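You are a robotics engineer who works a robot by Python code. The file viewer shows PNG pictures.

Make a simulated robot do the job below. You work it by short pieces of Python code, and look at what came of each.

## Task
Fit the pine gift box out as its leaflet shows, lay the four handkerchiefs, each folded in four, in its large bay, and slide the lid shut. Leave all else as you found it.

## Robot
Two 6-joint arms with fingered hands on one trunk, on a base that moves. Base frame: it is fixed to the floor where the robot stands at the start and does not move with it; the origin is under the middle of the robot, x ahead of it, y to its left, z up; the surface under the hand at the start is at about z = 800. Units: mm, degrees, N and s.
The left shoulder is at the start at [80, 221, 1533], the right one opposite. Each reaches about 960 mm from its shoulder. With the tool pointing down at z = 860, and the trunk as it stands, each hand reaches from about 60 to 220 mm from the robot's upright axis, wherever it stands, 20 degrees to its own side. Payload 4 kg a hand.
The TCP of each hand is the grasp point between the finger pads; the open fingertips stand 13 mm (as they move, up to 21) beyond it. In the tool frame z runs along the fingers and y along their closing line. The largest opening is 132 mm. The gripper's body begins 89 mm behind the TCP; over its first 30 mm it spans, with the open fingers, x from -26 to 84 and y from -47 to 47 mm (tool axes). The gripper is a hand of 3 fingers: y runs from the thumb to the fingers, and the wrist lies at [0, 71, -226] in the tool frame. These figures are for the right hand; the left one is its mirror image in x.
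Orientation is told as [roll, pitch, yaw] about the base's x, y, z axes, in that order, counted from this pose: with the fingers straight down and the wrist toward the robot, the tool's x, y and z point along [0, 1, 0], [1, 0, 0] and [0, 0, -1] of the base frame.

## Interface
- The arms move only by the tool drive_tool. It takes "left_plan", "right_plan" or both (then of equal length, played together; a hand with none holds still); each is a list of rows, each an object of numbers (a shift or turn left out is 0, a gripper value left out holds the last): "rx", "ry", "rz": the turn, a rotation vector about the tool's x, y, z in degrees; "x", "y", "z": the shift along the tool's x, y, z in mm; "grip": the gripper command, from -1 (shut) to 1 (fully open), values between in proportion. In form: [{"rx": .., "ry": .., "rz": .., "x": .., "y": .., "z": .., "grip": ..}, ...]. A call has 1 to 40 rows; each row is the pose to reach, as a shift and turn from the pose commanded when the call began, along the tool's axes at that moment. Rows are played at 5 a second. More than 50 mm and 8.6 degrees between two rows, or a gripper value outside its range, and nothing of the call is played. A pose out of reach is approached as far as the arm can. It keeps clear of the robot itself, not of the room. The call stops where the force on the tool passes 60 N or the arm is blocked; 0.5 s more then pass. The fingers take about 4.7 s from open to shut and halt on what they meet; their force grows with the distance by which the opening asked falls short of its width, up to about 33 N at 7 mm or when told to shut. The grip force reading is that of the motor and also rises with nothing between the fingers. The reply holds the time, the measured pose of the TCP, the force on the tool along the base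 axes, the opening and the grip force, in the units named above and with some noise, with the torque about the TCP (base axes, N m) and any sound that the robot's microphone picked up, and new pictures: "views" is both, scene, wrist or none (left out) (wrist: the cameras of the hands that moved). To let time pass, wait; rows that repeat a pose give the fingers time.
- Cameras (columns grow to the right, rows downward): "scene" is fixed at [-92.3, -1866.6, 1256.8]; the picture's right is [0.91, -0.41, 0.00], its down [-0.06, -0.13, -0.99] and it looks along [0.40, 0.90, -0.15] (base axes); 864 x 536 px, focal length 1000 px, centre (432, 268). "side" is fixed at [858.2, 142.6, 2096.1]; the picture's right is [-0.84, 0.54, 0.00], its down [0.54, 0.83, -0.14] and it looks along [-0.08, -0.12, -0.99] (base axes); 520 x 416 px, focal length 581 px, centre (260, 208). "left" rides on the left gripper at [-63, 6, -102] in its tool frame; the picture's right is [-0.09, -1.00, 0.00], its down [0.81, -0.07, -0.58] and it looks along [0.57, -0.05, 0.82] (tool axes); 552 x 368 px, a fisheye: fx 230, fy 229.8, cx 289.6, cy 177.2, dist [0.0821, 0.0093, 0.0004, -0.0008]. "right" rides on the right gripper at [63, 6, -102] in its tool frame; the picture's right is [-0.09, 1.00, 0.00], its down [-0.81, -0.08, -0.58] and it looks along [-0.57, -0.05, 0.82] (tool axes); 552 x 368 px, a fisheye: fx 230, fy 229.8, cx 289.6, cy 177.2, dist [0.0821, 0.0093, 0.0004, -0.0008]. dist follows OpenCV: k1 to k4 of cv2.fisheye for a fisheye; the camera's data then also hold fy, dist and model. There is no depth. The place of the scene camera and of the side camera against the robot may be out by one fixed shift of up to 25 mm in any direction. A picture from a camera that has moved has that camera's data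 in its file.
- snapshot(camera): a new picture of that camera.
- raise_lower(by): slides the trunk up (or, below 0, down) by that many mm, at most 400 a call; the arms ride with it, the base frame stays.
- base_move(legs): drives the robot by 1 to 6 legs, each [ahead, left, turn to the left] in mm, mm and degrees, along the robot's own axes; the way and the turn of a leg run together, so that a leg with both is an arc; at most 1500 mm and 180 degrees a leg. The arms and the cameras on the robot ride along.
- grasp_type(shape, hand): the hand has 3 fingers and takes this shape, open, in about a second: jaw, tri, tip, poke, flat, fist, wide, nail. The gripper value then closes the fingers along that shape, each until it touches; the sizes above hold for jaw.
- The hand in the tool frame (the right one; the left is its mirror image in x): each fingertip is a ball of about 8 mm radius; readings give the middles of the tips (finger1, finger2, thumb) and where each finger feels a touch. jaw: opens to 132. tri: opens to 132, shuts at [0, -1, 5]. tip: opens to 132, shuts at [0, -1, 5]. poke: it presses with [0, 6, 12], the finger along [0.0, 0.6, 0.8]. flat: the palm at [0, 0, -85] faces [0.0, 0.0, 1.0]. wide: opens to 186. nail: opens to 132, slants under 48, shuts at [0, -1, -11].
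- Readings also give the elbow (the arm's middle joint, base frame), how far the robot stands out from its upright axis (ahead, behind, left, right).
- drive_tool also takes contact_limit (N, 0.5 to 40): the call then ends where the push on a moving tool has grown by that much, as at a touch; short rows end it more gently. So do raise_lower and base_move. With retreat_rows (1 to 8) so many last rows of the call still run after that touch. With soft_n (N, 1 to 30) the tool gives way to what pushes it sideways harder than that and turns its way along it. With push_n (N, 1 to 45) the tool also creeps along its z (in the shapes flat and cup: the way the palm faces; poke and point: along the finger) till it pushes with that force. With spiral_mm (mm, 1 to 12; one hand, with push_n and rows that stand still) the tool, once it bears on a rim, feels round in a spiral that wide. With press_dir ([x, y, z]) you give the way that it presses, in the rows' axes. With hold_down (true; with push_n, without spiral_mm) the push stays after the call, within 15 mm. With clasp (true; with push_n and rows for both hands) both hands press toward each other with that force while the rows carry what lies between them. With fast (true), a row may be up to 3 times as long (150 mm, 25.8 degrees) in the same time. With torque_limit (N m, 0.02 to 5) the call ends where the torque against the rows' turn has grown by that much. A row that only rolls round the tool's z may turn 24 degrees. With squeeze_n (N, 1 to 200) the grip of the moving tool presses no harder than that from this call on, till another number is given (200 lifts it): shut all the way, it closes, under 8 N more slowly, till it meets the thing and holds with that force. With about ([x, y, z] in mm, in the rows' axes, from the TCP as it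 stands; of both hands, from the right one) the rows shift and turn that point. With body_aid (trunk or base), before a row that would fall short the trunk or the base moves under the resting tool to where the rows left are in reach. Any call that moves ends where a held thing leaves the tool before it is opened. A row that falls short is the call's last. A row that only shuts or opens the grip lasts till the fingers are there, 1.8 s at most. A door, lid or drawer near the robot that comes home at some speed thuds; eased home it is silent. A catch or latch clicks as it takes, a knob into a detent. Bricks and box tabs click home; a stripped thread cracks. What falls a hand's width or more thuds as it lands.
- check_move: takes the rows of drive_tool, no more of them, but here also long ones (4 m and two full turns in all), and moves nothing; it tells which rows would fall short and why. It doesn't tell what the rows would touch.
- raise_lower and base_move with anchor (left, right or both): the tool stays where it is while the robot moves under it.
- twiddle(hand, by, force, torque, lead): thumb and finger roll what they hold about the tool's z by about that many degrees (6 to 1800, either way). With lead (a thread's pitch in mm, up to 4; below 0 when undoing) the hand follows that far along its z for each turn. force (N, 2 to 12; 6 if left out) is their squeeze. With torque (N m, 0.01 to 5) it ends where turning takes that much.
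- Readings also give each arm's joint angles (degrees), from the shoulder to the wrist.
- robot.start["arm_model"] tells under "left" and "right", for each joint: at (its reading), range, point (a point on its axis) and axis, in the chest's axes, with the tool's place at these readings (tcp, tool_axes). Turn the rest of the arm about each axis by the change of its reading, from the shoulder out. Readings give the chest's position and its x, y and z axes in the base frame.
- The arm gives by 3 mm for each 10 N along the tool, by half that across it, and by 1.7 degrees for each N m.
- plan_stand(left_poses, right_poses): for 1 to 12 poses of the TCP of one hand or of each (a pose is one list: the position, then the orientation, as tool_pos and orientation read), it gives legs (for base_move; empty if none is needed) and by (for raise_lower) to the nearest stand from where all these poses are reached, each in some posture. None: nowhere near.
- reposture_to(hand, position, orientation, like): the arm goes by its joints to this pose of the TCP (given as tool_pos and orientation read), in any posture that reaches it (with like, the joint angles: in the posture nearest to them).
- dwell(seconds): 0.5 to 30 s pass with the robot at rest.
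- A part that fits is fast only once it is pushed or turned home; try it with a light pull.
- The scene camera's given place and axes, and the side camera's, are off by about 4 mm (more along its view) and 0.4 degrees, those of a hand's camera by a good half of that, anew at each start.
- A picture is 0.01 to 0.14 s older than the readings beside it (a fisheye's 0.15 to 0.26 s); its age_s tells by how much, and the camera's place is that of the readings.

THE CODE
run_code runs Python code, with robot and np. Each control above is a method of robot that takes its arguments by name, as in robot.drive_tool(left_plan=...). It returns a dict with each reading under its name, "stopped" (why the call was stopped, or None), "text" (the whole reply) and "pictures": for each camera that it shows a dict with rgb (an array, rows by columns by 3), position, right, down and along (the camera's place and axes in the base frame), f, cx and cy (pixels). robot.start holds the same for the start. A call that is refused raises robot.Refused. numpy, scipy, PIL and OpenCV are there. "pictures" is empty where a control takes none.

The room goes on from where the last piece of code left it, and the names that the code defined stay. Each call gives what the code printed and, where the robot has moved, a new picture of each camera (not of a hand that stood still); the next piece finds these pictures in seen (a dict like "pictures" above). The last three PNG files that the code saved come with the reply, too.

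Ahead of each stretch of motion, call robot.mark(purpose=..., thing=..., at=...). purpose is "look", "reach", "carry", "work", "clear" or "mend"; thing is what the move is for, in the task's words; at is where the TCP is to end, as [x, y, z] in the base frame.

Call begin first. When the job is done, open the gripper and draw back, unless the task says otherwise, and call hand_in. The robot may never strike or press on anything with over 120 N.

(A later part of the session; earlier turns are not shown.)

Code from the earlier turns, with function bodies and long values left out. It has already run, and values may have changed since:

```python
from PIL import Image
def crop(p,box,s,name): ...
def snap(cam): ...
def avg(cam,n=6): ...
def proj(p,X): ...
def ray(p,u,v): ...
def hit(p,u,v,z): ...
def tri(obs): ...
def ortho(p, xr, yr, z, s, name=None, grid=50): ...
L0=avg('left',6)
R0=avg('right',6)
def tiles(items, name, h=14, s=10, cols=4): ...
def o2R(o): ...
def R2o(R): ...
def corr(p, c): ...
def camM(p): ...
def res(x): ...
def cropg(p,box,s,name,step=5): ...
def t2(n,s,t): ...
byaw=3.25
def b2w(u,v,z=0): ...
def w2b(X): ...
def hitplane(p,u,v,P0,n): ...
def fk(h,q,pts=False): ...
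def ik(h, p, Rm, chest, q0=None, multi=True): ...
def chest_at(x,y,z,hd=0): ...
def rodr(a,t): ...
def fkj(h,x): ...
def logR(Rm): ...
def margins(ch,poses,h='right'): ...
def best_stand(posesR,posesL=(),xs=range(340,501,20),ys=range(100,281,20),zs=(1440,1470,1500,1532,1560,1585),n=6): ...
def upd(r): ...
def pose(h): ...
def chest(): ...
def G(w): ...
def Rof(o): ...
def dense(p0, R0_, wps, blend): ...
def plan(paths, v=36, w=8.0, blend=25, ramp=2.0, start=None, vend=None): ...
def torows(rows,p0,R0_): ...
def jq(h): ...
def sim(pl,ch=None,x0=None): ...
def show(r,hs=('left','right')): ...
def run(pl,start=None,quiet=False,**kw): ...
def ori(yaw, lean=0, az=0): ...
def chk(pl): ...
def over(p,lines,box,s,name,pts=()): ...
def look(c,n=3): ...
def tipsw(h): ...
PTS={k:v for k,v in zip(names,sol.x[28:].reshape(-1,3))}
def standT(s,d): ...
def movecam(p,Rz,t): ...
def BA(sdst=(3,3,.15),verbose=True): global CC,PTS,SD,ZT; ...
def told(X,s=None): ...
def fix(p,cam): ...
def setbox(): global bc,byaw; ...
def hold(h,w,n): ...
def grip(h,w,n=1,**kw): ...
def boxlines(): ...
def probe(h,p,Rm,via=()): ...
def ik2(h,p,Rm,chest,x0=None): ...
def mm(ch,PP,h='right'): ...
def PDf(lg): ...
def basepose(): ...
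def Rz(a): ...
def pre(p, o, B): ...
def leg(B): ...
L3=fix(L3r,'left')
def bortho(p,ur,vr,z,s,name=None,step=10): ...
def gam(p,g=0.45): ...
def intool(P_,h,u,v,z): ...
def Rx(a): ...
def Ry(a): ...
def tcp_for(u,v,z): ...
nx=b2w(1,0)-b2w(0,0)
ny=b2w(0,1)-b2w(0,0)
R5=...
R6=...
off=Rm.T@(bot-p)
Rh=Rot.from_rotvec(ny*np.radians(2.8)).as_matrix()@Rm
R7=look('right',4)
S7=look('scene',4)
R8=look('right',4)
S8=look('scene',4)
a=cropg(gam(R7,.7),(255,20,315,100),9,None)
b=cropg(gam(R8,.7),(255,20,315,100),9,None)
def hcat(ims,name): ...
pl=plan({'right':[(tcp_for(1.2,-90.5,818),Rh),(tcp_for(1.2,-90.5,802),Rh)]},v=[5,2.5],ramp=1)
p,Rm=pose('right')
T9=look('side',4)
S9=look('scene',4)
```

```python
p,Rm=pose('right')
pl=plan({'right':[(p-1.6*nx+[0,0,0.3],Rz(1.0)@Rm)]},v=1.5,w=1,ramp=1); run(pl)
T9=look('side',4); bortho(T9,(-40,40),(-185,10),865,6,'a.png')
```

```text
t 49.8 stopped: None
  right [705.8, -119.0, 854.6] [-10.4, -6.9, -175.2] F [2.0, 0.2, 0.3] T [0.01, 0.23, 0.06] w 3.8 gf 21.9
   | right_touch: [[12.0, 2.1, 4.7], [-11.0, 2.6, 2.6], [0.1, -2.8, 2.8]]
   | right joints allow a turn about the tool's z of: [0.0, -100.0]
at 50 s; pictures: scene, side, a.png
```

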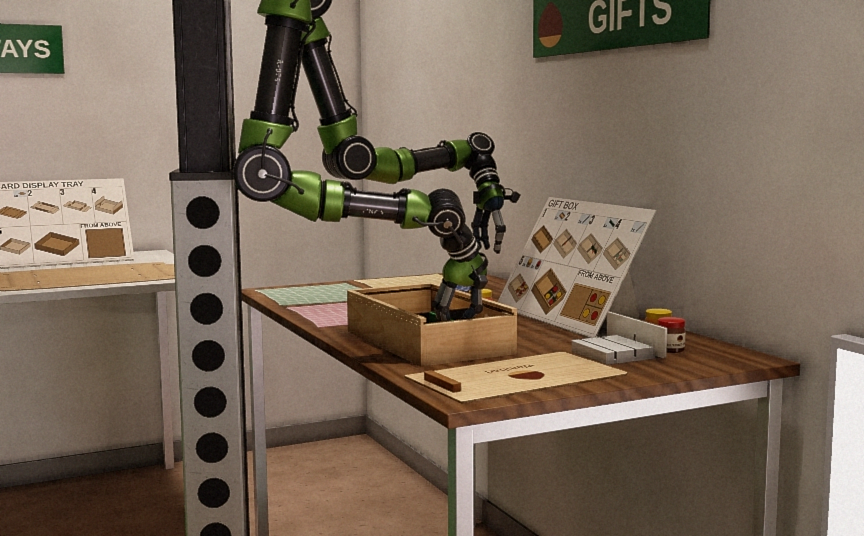

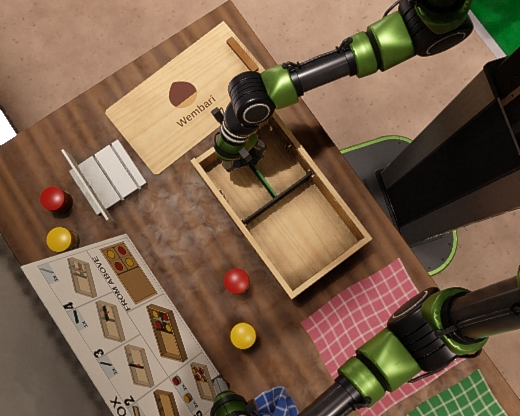

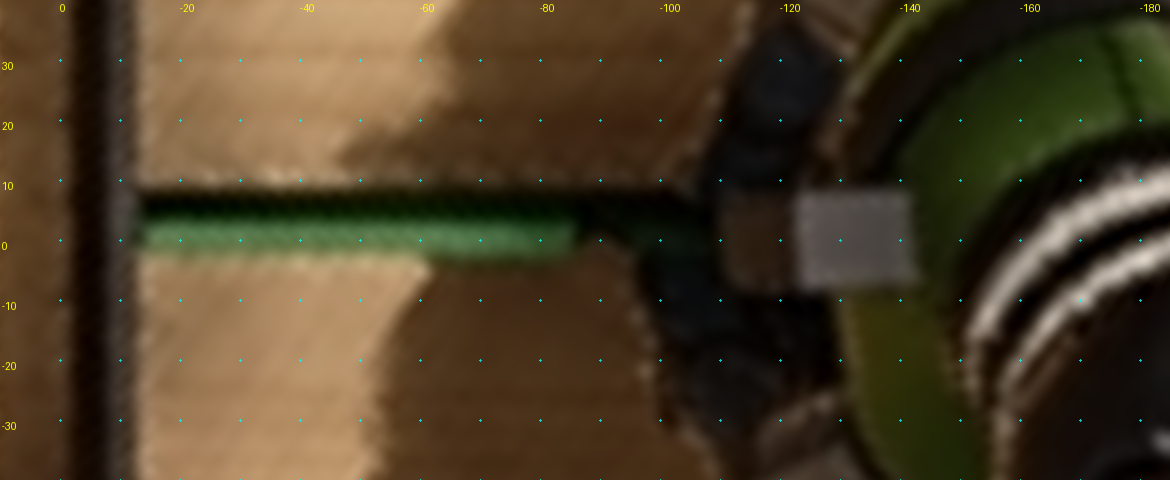

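```python
wR_=hit(R5,150.5,58,866); wL_=np.array([1030.9,-168.5,866]); wm=(wR_+wL_)/2; wy=0.9
gp=wm+np.array([-34*np.sin(np.radians(wy))-0.5,34,0]); gp[2]=855.5
Rw=ori(wy-180)@Rx(-2)
p,Rm=pose('right')
pl=plan({'right':[((p[0],p[1]-3,918),Rm,18),((880,-175,935),ori(-172,4,90),18),(gp+[0,0,52],Rw,18),(gp,Rw,18)]},v=[28,44,44,16],blend=[25,50,22])
if chk(pl):
    robot.mark(purpose='clear',thing='green divider',at=[p[0],p[1],918])
    grip('right',18,1)
    robot.mark(purpose='reach',thing='white divider',at=list(gp))
    run(pl)
    R5r=avg('right',4); R5b=fix(R5r,'right')
    over(R5b,[[wR_,wL_]],(200,0,400,330),3.5,'a.png')
    T9=look('side',4); bortho(T9,(-110,110),(-185,30),865,4,'b.png')
```

```text
right 15 rows; margins [12, 10, 9, 9, 11, 12, 14, 13, 12, 11, 10, 12, 14, 17, 14] end [ -2.  43.  18.  20. -25. 151.] max dj 17
every row is in reach
t 51.0 stopped: None
  right [705.6, -118.5, 854.3] [-10.4, -7.0, -175.1] F [1.9, 0.2, -0.6] T [0.01, 0.3, 0.07] w 17.9 gf 0.1
   | left_mean force: [0.01, 0.28, -0.12]
   | right_mean force: [1.96, 0.22, 0.06]
   | right joints allow a turn about the tool's z of: [0.0, -100.0]
t 55.3 stopped: None
  right [1032.3, -227.7, 855.8] [0.0, -2.0, -179.0] F [0.5, -0.2, -0.6] T [0.04, 0.08, 0.0] w 17.6 gf 0.1
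   | right joints allow a turn about the tool's z of: [0.0, -10.0]
at 55 s; pictures: scene, right, side, a.png, b.png
```

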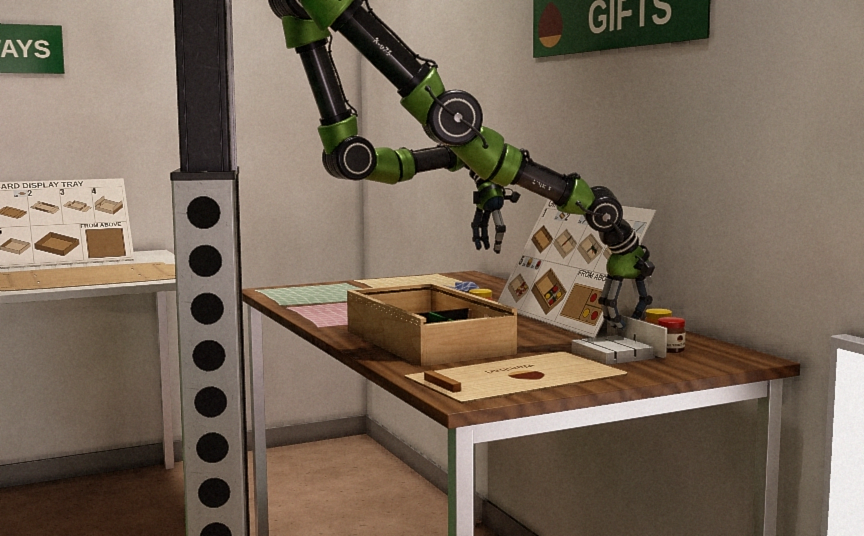

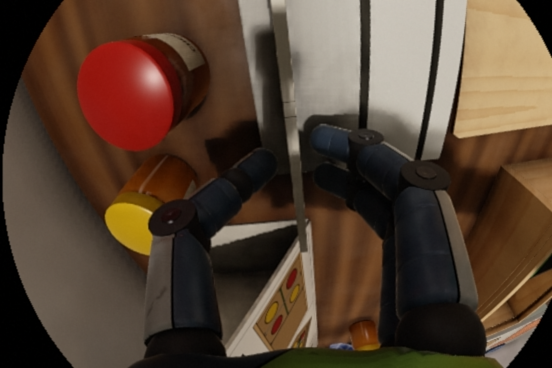

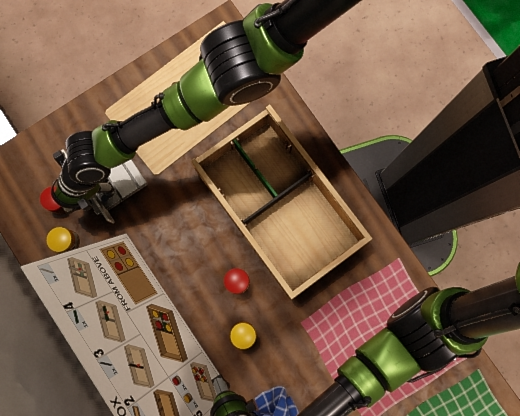

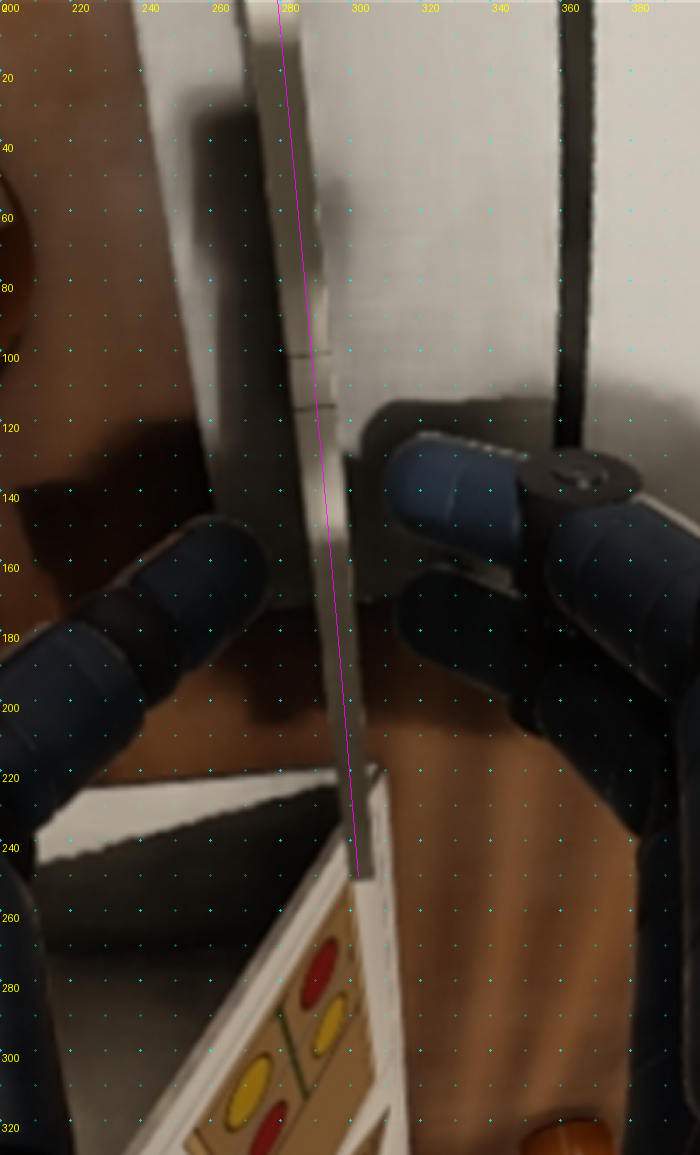

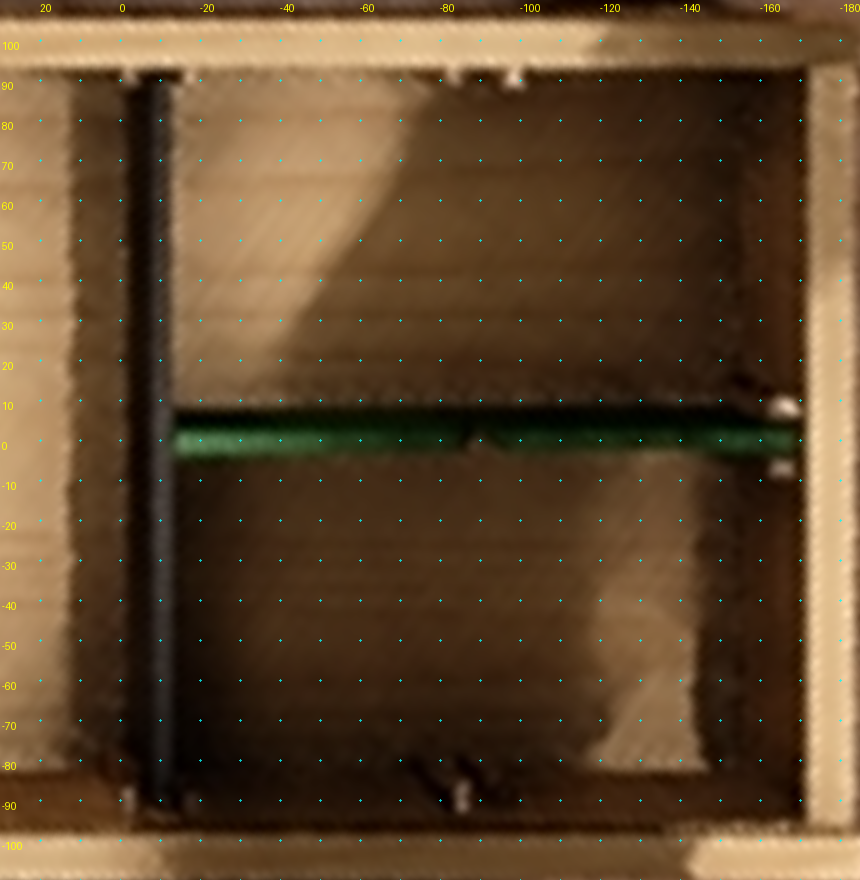

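```python
n1=hit(R5b,288.3,101.3,866); n2=hit(R5b,289.8,116.6,866); eL=hit(R5b,303.4,251.5,866); print(n1,n2,eL)
grip('right',0,1,squeeze_n=22)
p,Rm=pose('right'); wc=(n1+n2)/2; wy=np.degrees(np.arctan2(-(eL-wc)[0],(eL-wc)[1])); print(wc,wy,np.linalg.norm(eL-wc))
wy=1.0
off=Rx(3.5)@(Rm.T@(wc-[0,0,56]-p)); Rh=Rz(byaw+90-wy)@Rm@Rx(-3.5); print(R2o(Rh),off)
tg=tcp_for(0.3,-91.3,900)
robot.mark(purpose='carry',thing='white divider',at=list(tcp_for(0.3,-91.3,810)))
pl=plan({'right':[((p[0],p[1],895),Rm),((p[0]-25,p[1]+3,955),Rm),((830,-140,960),ori(-128)),(tg+[12,-4,8],Rh),(tg,Rh)]},v=[20,30,42,42,12],blend=[15,25,50,8])
if chk(pl):
    run(pl)
    R6r=avg('right',4); R6=fix(R6r,'right'); T6=look('side',4); S6=look('scene',4)
    over(gam(R6,.8),boxlines(),(220,0,400,290),4,'a.png')
    over(T6,boxlines(),(200,110,320,230),8,'b.png')
    cropg(S6,(390,250,500,330),11,'c.png')
```

```text
[1032.69 -264.75  866.  ] [1032.58 -258.13  866.  ] [1030.4  -167.31  866.  ]
t 56.5 stopped: None
  right [1031.9, -227.7, 855.2] [0.0, -2.1, -179.0] F [0.1, -0.7, -0.3] T [0.11, 0.13, 0.03] w 1.9 gf 22.4
   | left_mean force: [0.38, 0.36, -0.07]
   | right_mean force: [0.28, -0.17, -0.21]
   | right_touch: [[10.6, 1.9, 4.7], [-11.7, 2.5, 6.0], [0.1, -2.2, 3.0]]
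   | right joints allow a turn about the tool's z of: [0.0, -10.0]
[1032.64 -261.44  866.  ] 1.3624212209636262 94.15577156351729
[  0.    -5.6  -86.68] [33.75 -4.56 44.97]
right 19 rows; margins [16, 13, 11, 9, 7, 15, 23, 31, 38, 35, 32, 27, 22, 18, 14, 10, 8, 9, 10] end [  -7.  -20.  118.   35. -103.   85.] max dj 12
every row is in reach
t 61.4 stopped: None
  right [668.1, -94.3, 945.4] [0.0, -5.4, -86.7] F [0.0, -0.2, -0.5] T [0.04, 0.02, 0.0] w 1.6 gf 21.3
   | right_touch: [[12.1, 1.6, 4.1], [-10.4, 1.8, 3.7], [-0.1, -1.8, 3.9]]
   | right joints allow a turn about the tool's z of: [80.0, -20.0]
at 61 s; pictures: scene, right, side, a.png, b.png, c.png
```

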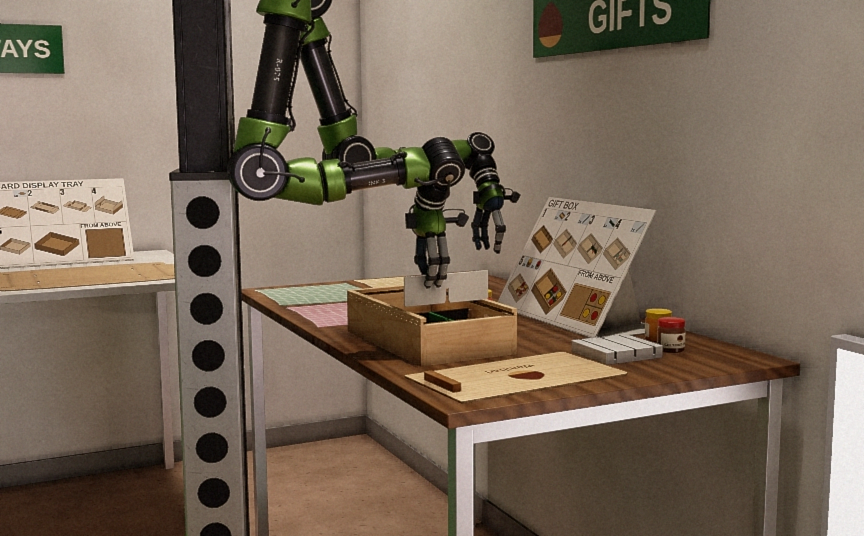

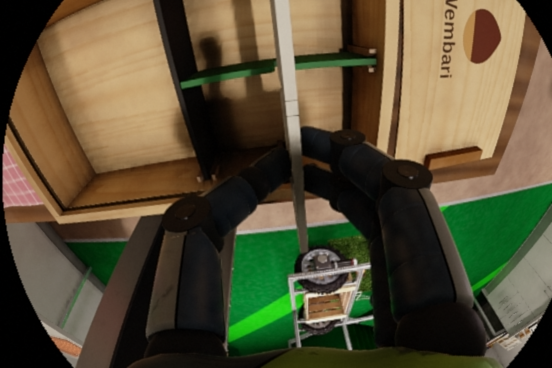

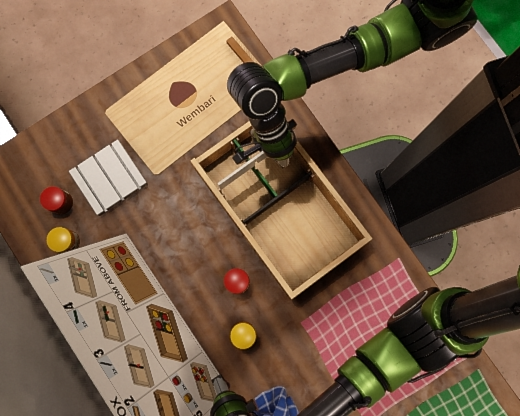

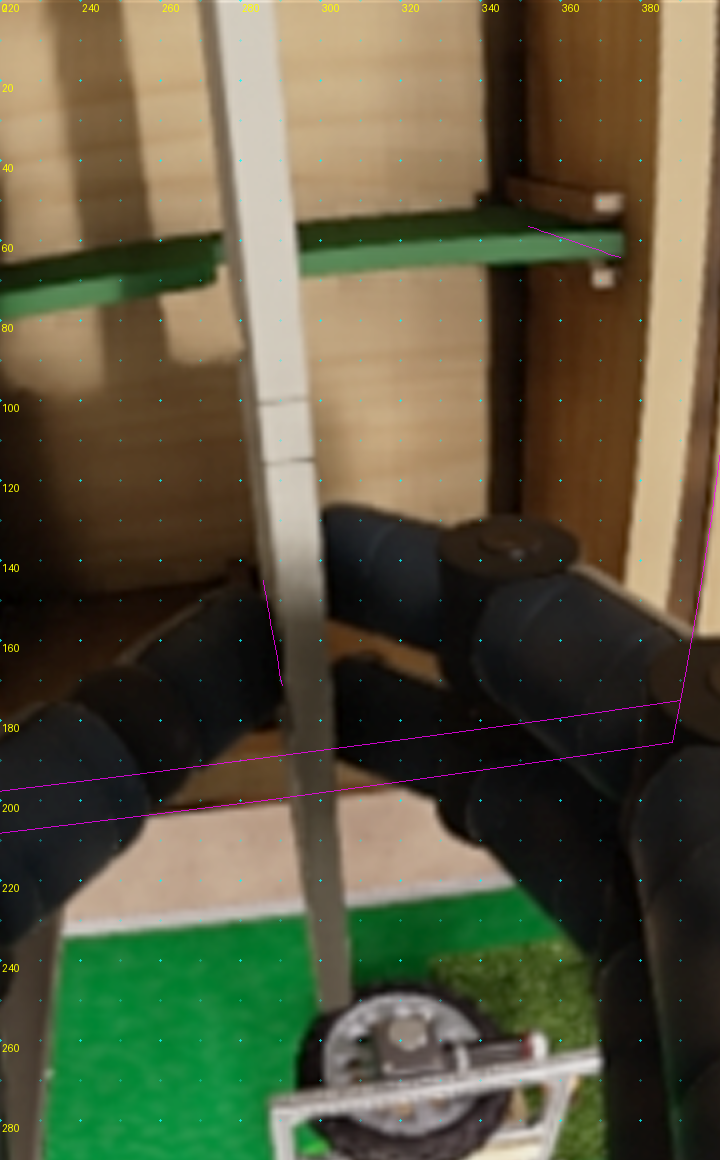

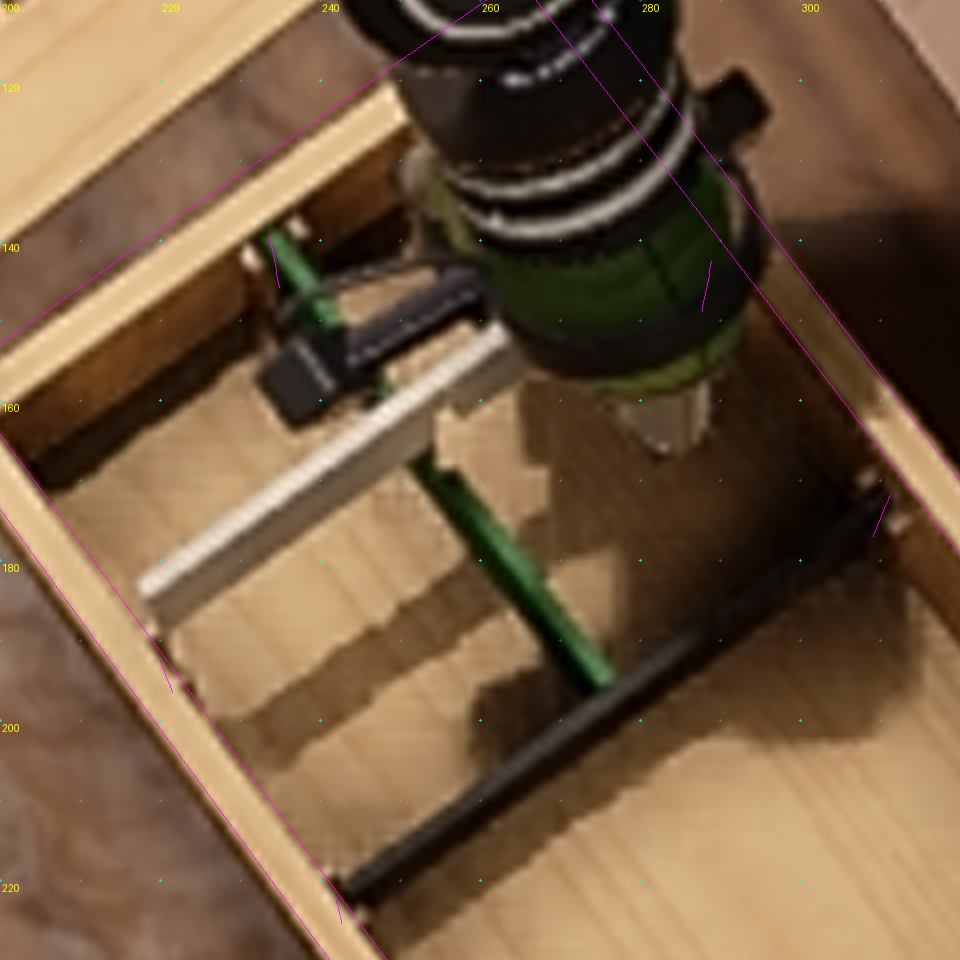

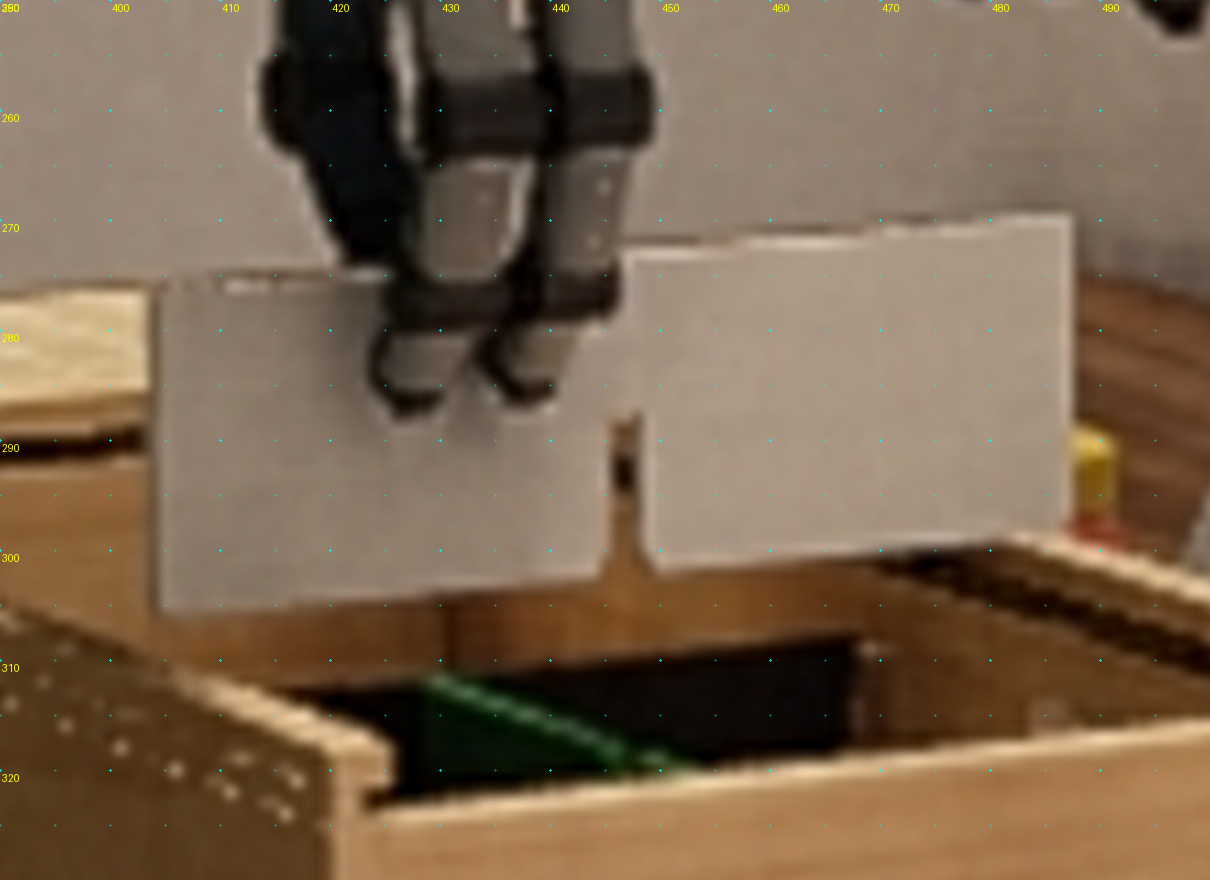

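```python
X,e=tri([(S6,487.4,269.3),(T6,217.6,184)]); print('far top',w2b(X),e)
for n,uv in(('near top',(404.2,276)),('near bot',(404.4,305.6)),('far top',(487.6,269.6)),('far bot',(487.3,298.3)),('notch',(447.1,295))): print(n,w2b(hitplane(S6,*uv,b2w(0,-93.8),ny)))
print('far bot T',w2b(hit(T6,220.3,189.3,899)))
zt_=956
for v,bl,tl_,tr_ in((20,272,275.6,290),(100,281,284.3,297.3),(115,282.3,285.8,298.6),(220,295.3,297,305.3)):
    print(w2b(hit(R6,tl_,v,zt_)),w2b(hit(R6,tr_,v,zt_)),w2b(hit(R6,bl,v,zt_-57)))
print('green notch left edge',w2b(hit(R6,274,69,865)),'green centre',w2b(hit(R6,300,65.3,865)),w2b(hit(R6,260,70.5,865)))
g=R6['rgb'].astype(float).mean(2)
for v in(10,30,45): print(v,g[v,266:298].round(0).astype(int))
```

```text
far top [ 91.61 -90.59 957.48] [array([-0.2,  0. ]), array([-0.2,  0. ])]
near top [-95.21 -93.8  958.67]
near bot [-95.42 -93.8  900.71]
far top [ 90.55 -93.8  957.38]
far bot [ 90.01 -93.8  898.83]
notch [ -1.82 -93.8  913.49]
far bot T [ 90.27 -89.49 899.  ]
[ 33.49 -88.47 956.  ] [ 33.   -93.55 956.  ] [ 36.42 -88.92 899.  ]
[  3.09 -88.5  956.  ] [  2.48 -93.69 956.  ] [-13.1 -88.9 899. ]
[ -3.32 -88.47 956.  ] [ -3.97 -93.73 956.  ] [-23.52 -88.63 899.  ]
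[-64.4  -88.57 956.  ] [-65.32 -93.23 956.  ] [-123.13  -89.58  899.  ]
green notch left edge [  2.28 -87.28 865.  ] green centre [   2.97 -107.18  865.  ] [  2.5  -76.66 865.  ]
10 [159 159 160 160 139 103  88  87  95 139 179 191 191 191 191 190 190 190 190 191 191 191 189 177 164 161 161 160 160 160 160 159]
30 [150 151 151 152 153 155 146 114  87  81  86 126 182 193 192 191 191 192 192 191 191 191 191 192 190 174 151 146 146 146 145 145]
45 [131 131 132 132 132 131 132 131 115  92  81  80 103 155 189 193 192 191 191 191 191 190 191 190 191 188 171 136 126 128 129 129]
at 61 s; pictures: none, as the robot has not moved
```

```python
p,Rm=pose('right'); off=Rm.T@(b2w(-2.0,-91.1,899.7)-p); Rh=Rm.copy()
pl=plan({'right':[(tcp_for(0.6,-91.0,896),Rh),(tcp_for(0.6,-91.0,830),Rh)]},v=[2.5,5],w=2,ramp=1,blend=0)
r=run(pl,contact_limit=5); p,Rm=pose('right'); print(w2b(p+Rm@off))
```

```text
t 65.2 stopped: None
  right [671.0, -94.2, 875.0] [0.0, -5.5, -86.7] F [-0.3, -0.1, -0.1] T [0.0, -0.04, 0.0] w 1.9 gf 22.1
   | right_touch: [[12.3, 1.4, 3.5], [-11.3, 2.0, 3.8], [-0.6, -2.1, 3.7]]
   | right joints allow a turn about the tool's z of: [80.0, -40.0]
[  0.9  -91.25 829.3 ]
at 65 s; pictures: scene, right, side
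```

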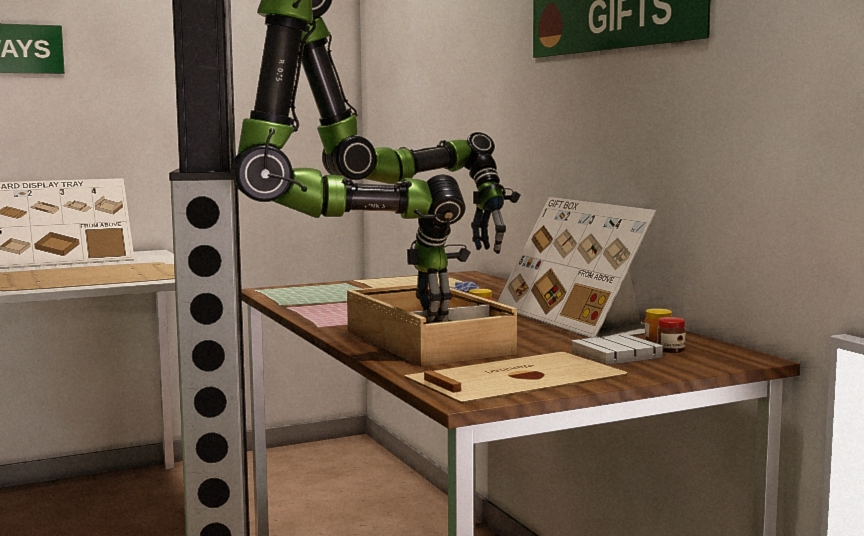

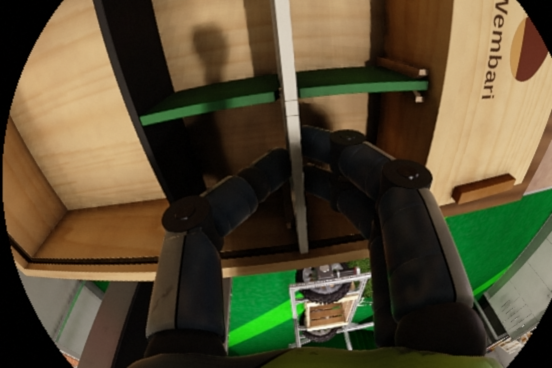

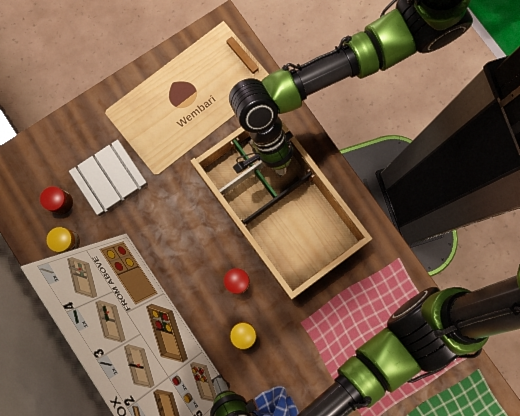

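```python
robot.mark(purpose='work',thing='white divider',at=list(tcp_for(0.6,-91,809)))
pl=plan({'right':[(tcp_for(0.6,-91.0,816),Rh),(tcp_for(0.6,-91.0,801),Rh)]},v=[5,2.5],ramp=1); r=run(pl,contact_limit=10)
p,Rm=pose('right'); print(w2b(p+Rm@off))
R9=look('right',3); S9=look('scene',4)
cropg(gam(R9,.8),(200,40,400,270),4,'a.png'); cropg(S9,(410,280,510,335),12,'b.png')
```

```text
t 67.8 stopped: stopped in row 10 (right hand): the force on the tool changed by as much as was asked; the commanded pose now lies on the row's line, as far along as the tool got
  right [671.6, -94.7, 854.1] [0.0, -5.4, -86.7] F [-0.4, -0.5, 2.4] T [0.04, 0.03, 0.01] w 2.2 gf 22.2
   | right_touch: [[11.6, 1.6, 3.7], [-11.8, 1.9, 4.9], [-0.3, -2.9, 2.9]]
   | right joints allow a turn about the tool's z of: [80.0, -50.0]
   | stopped in row 10 (right hand): the force on the tool changed by as much as was asked; the commanded pose now lies on the row's line, as far along as the tool got
[  1.47 -91.7  808.4 ]
at 68 s; pictures: scene, right, side, a.png, b.png
```

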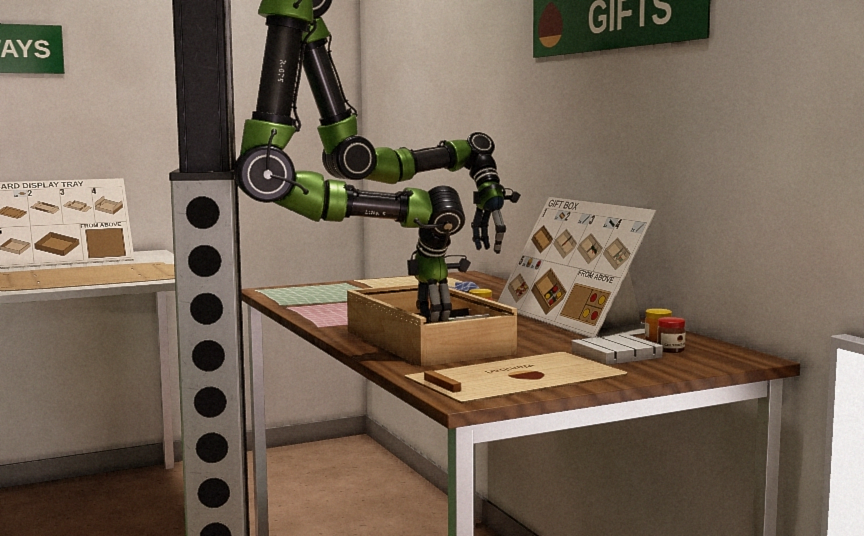

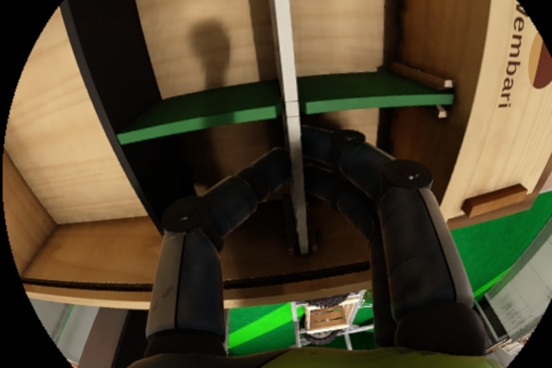

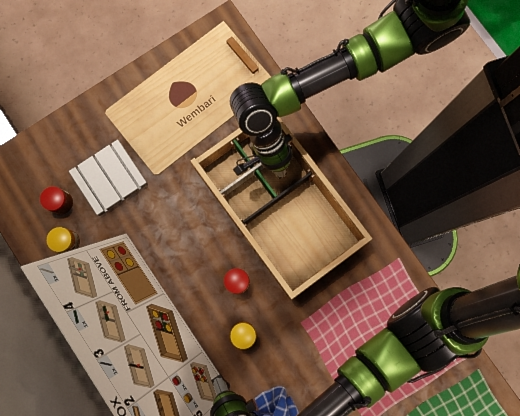

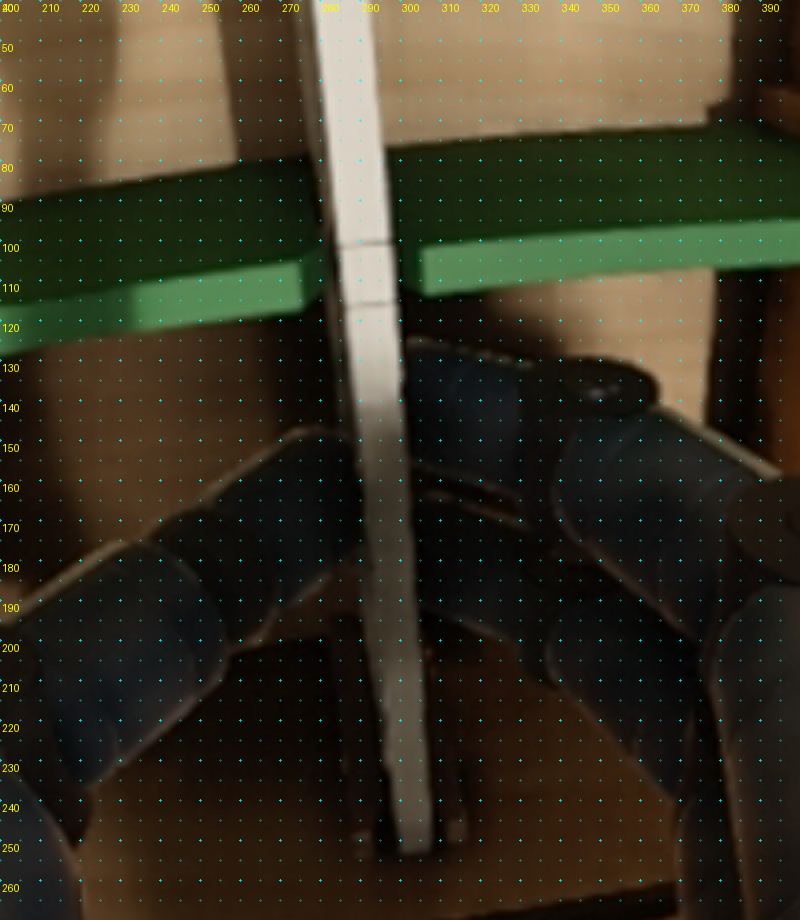

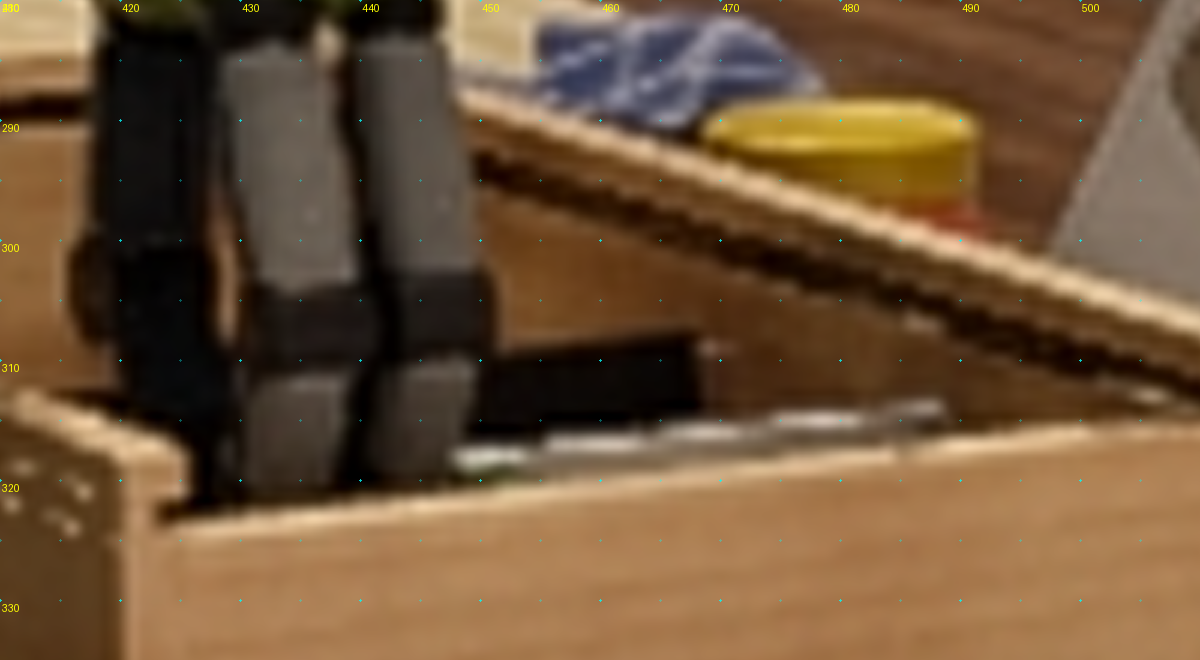

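```python
def toolcam(h):
    P_=fix(R0 if h=='right' else L0,h); p=np.array(robot.start[h+'_tool_pos']); Rm=o2R(robot.start[h+'_orientation'])
    return movecam(P_,Rm.T,-Rm.T@p)
TCr=toolcam('right'); TCl=toolcam('left'); ex_=np.array([1.,0,0])
print('right w33 finger', hitplane(TCr,381,135,ex_*21.5,ex_),hitplane(TCr,437,177,ex_*23,ex_),'thumb',hitplane(TCr,213,194,ex_*0,ex_),hitplane(TCr,160,220,ex_*11,ex_))
print('right w2 finger', hitplane(TCr,347,136,ex_*21.5,ex_),hitplane(TCr,406,173,ex_*23,ex_),'thumb',hitplane(TCr,253,178,ex_*0,ex_),hitplane(TCr,187,212,ex_*11,ex_))
print('left w59 finger', hitplane(TCl,183,132,-ex_*21.5,ex_),hitplane(TCl,131,173,-ex_*23,ex_),'thumb',hitplane(TCl,385,188,ex_*0,ex_),hitplane(TCl,442,220,-ex_*11,ex_))
print('left w132 finger', hitplane(TCl,139,134,-ex_*21.5,ex_),hitplane(TCl,121,174,-ex_*23,ex_),'thumb',hitplane(TCl,445,223,-ex_*11,ex_))
cropg(gam(L3,.6),(90,100,480,300),3.5,'a.png')
Tn=look('side',4)
jr1=hit(Tn,235.7,280.2,861.3); jy1=hit(Tn,242.7,335.2,861.3); print(jr1,jy1,told(PTS['jr2']),told(PTS['jy2']))
cropg(R5b,(60,20,230,270),4.5,'b.png')
```

```text
right w33 finger [ 21.5   37.24 -16.13] [ 23.    44.16 -49.67] thumb [  0.   -39.25 -20.15] [ 11.   -49.63 -47.71]
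right w2 finger [ 21.5   22.73 -15.23] [ 23.    34.93 -46.33] thumb [  0.   -21.26  -9.51] [ 11.   -39.66 -43.9 ]
left w59 finger [-21.5   47.49 -17.33] [-23.    51.42 -51.04] thumb [  0.   -47.22 -16.76] [-11.   -56.14 -49.85]
left w132 finger [-21.5   66.97 -21.01] [-23.    54.62 -52.  ] thumb [-11.   -56.66 -51.43]
[868.03  89.43 861.3 ] [917.2  193.29 861.3 ] [1105.71 -276.58  861.09] [1138.46 -191.13  861.08]
at 68 s; pictures: a.png, b.png
```

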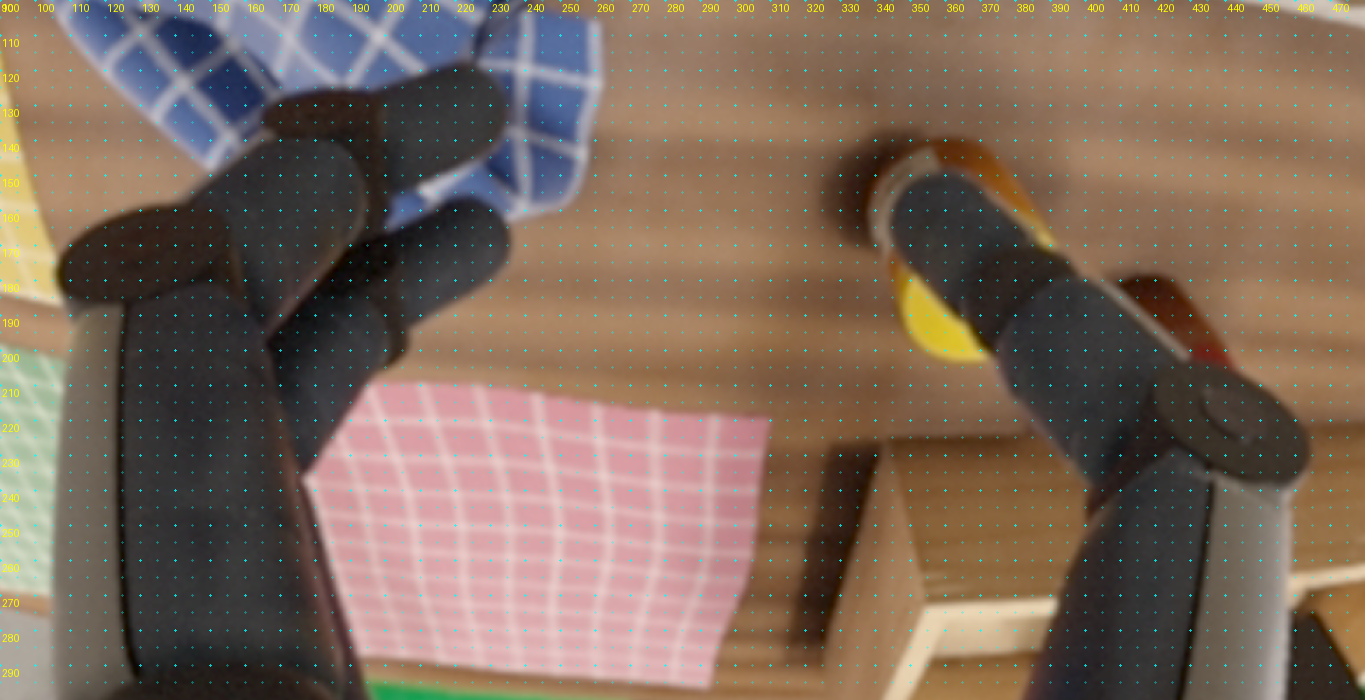

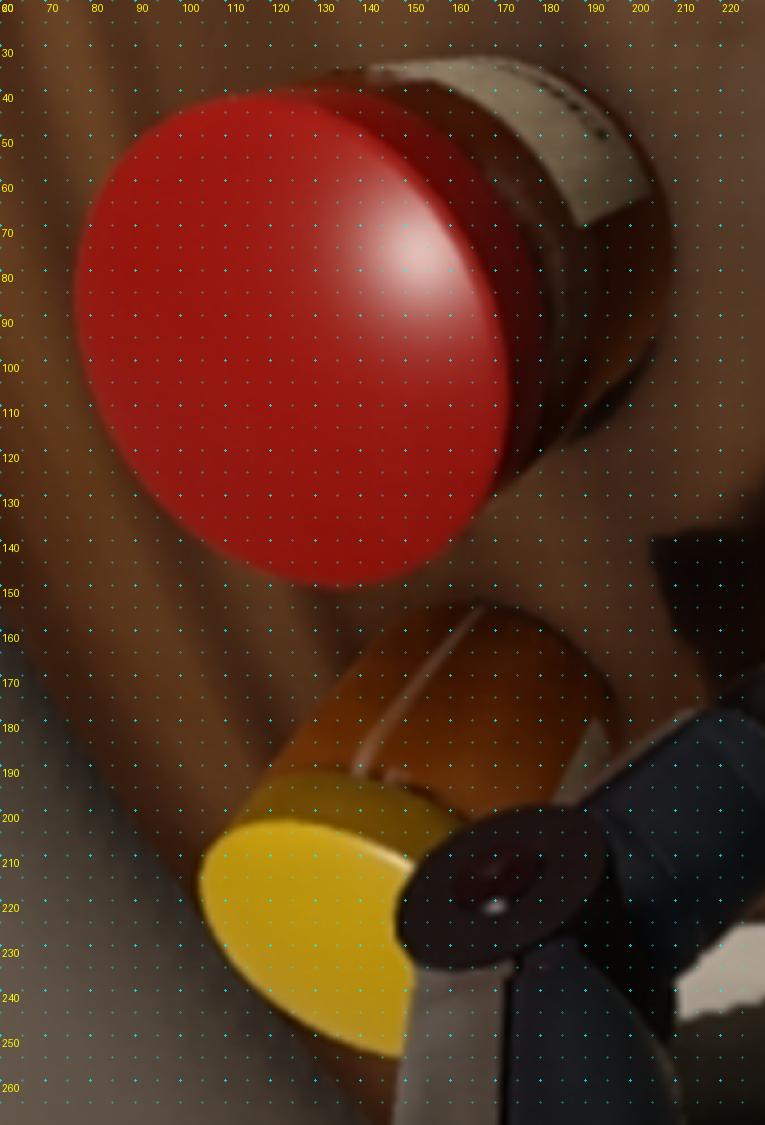

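```python
def hand_spheres(w,side=1):
    yf=w/2+7.7; yt=-(w/2+9.5)
    kf=np.interp(w,[2,33,59,132],[22.7,37.2,47.5,67]); mf=np.interp(w,[2,33,59,132],[35,44.2,51.4,54.6]); mt=np.interp(w,[2,33,59,132],[39.7,49.6,56.1,56.7])
    out=[]
    for x in(-12,12):
        for t in np.linspace(0,1,5): out.append((x,yf+(kf-yf)*t,5-22*t,8+0.8*t))
        for t in np.linspace(0.25,1,4): out.append((x,kf+(mf-kf)*t,-17-33*t,10))
        for dx in(-4,4): out.append((x+dx,kf,-17,8))
    for t in np.linspace(0,1,5): out.append((0,yt+(-kf-1-yt)*t,3.7-21*t,8.5+.5*t))
    for t in np.linspace(.25,1,4): out.append((0,-kf-1+(-mt+kf+1)*t,-17-33*t,10.5))
    return np.array(out)
BOXES=[((94.3,106,-181,181,800,890.6)),((-106,-93.5,-181,181,800,890.6)),(-94,94,-181,-169,800,879),(-94,94,169,181,800,890.6),
 (-94,94,-12.9,-7.9,800,866),(-94,94,-93.7,-88.7,800,866),(-2,3,-169,-13,800,866)]
for s in(-1,1):
    for v in(-10.4,-91.2): BOXES.append((min(s*88,s*94),max(s*88,s*94),v-9,v+9,800,864))
BOXES.append((-8.5,9.5,-169,-163,800,864)); BOXES=np.array(BOXES,float)
def sd(P_):
    lo=BOXES[:,[0,2,4]];hi=BOXES[:,[1,3,5]]
    d=np.maximum(lo[None]-P_[:,None],P_[:,None]-hi[None])
    return (np.linalg.norm(np.maximum(d,0),axis=2)+np.minimum(d.max(2),0)).min(1)
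def clear(u,v,yawb,ztcp,w):
    H=hand_spheres(w); P_=H[:,:3]@o2R((0,0,yawb)).T+[u,v,ztcp]
    c=(sd(P_)-H[:,3]).min(); j=sd(np.array([[u,v,850.]]))[0]-27.5
    return min(c,j)
cells={'FL':(48.6,-50.8),'FR':(48.6,-131.3),'NL':(-47.7,-50.8),'NR':(-47.7,-131.3)}
for drop in(0,3):
  for k,(u0,v0) in cells.items():
    out=[]
    for yb in range(-180,180,6):
        b=max((clear(u0+du,v0+dv,yb,870.3+drop,57),du,dv) for du in range(-14,15,2) for dv in range(-8,9,2))
        out.append((round(b[0],1),yb,b[1],b[2]))
    loc=[o for i,o in enumerate(out) if o[0]>=out[i-1][0] and o[0]>=out[(i+1)%len(out)][0]]
    print(drop,k,[(float(a),b,c,d) for a,b,c,d in sorted(loc,reverse=True)[:6]])
```

```text
0 FL [(-0.0, 138, -2, -4), (-0.0, 42, -8, -4), (-0.0, -42, -8, 4), (-0.0, -138, -2, 4), (-5.2, -180, -6, 8), (-5.3, 90, 14, -8)]
0 FR [(-1.5, 144, -2, 0), (-1.5, -144, -2, 8), (-1.6, 36, -8, 0), (-1.6, -36, -8, 8), (-5.2, 120, 14, 8), (-5.2, 60, 4, 8)]
0 NL [(-0.0, 138, 8, -4), (-0.0, 42, 2, -4), (-0.0, -42, 2, 4), (-0.0, -138, 8, 4), (-5.1, 0, 6, 8), (-5.3, 90, 14, -8)]
0 NR [(-1.4, 36, 2, 0), (-1.4, -36, 2, 8), (-1.5, 144, 8, 0), (-1.5, -144, 8, 8), (-5.1, 0, 6, 8), (-5.2, 120, 14, 8)]
3 FL [(0.7, 138, 0, -4), (0.7, -138, 0, 4), (0.3, 42, -8, -4), (0.3, -42, -8, 4), (-3.7, 90, 14, -8), (-3.7, -90, 14, 8)]
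3 FR [(-0.4, 144, -2, -2), (-0.4, -144, -2, 6), (-1.4, -42, -8, 6), (-1.5, 36, -8, 0), (-4.1, -90, 14, 8), (-4.4, 120, 14, 8)]
3 NL [(0.7, 42, 2, -4), (0.7, -42, 2, 4), (0.4, 138, 8, -4), (0.4, -138, 8, 4), (-3.7, 90, 14, -8), (-3.7, -90, 14, 8)]
3 NR [(-0.3, 36, 2, -2), (-0.3, -36, 2, 6), (-1.4, 144, 8, 0), (-1.4, -138, 10, 6), (-1.4, -144, 8, 8), (-4.1, -90, 14, 8)]
at 68 s; pictures: none, as the robot has not moved
```

```python
jr2t=told(PTS['jr2']); jy2t=told(PTS['jy2'])
cp,Rc=chest(); print(cp)
for dz in(-120,-140,-160,-180):
    ch=(cp+[0,0,dz],Rc); print(dz)
    PR=[('r2',jr2t,[0,0,-165]),('y2',jy2t,[0,0,-168]),('FL',b2w(47,-47,870),[0,0,-135]),('FLup',b2w(47,-47,965),[0,0,-135]),('FR',b2w(47,-124,870),[0,0,-140]),('FRup',b2w(47,-124,965),[0,0,-140])]
    PL=[('y1',jy1,[0,0,100]),('y1up',jy1+[0,0,80],[0,0,100]),('r1',jr1,[0,0,100]),('NL',b2w(-46,-55,870),[0,0,45]),('NLup',b2w(-46,-55,965),[0,0,45]),('NR',b2w(-46,-131,870),[0,0,40]),('NRup',b2w(-46,-131,965),[0,0,40])]
    print(np.round(mm(ch,PR)),np.round(mm(ch,PL,'left')))
for drop in(5,7):
  for k,yb in(('FL',-138),('FR',-141),('NL',42),('NR',39)):
    u0,v0=cells[k]
    print(drop,k,[(y_,)+tuple(np.round(max((clear(u0+du,v0+dv,y_,870.5+drop,55),du,dv) for du in range(-12,13) for dv in range(-8,9)),1).tolist()) for y_ in(yb-6,yb-3,yb,yb+3,yb+6)])
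```

```text
[ 405.   127.5 1532.3]
-120
[-99. -99.  16.  12.  17.  13.] [23. 13. 29. 22.  9. 23. 11.]
-140
[ 23. -99.  17.  10.  17.  11.] [21. 10. 29. 19.  6. 20.  9.]
-160
[31. 20. 18.  7. 18.  9.] [18.  8. 27. 16.  4. 18.  6.]
-180
[30. 18. 16.  6. 17.  7.] [16.  5. 25. 14.  1. 15.  4.]
5 FL [(-144, 1.0, -2.0, 8.0), (-141, 1.8, -2.0, 6.0), (-138, 2.3, -1.0, 4.0), (-135, 1.2, 2.0, 4.0), (-132, 0.1, 5.0, 4.0)]
5 FR [(-147, -0.1, -3.0, 8.0), (-144, 1.0, -2.0, 8.0), (-141, 0.8, -1.0, 7.0), (-138, -0.3, 2.0, 7.0), (-135, -1.2, 5.0, 7.0)]
5 NL [(36, 1.1, 2.0, -1.0), (39, 1.9, 2.0, -3.0), (42, 2.3, 2.0, -4.0), (45, 1.2, 4.0, -4.0), (48, 0.1, 6.0, -4.0)]
5 NR [(33, 0.0, 3.0, 1.0), (36, 1.1, 2.0, -1.0), (39, 1.1, 2.0, -2.0), (42, -0.4, 5.0, -1.0), (45, -1.1, 7.0, -1.0)]
7 FL [(-144, 1.6, -2.0, 8.0), (-141, 2.9, -2.0, 6.0), (-138, 3.5, -1.0, 4.0), (-135, 2.5, 1.0, 4.0), (-132, 1.6, 4.0, 4.0)]
7 FR [(-147, 1.2, -3.0, 8.0), (-144, 1.6, -2.0, 8.0), (-141, 2.2, -2.0, 7.0), (-138, 1.2, 1.0, 7.0), (-135, 0.4, 4.0, 7.0)]
7 NL [(36, 1.7, 2.0, 0.0), (39, 2.9, 2.0, -3.0), (42, 3.5, 2.0, -4.0), (45, 2.5, 4.0, -4.0), (48, 1.6, 6.0, -4.0)]
7 NR [(33, 1.3, 3.0, 1.0), (36, 1.7, 2.0, -1.0), (39, 2.0, 3.0, -2.0), (42, 0.9, 5.0, -1.0), (45, 0.1, 7.0, -1.0)]
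at 68 s; pictures: none, as the robot has not moved
```

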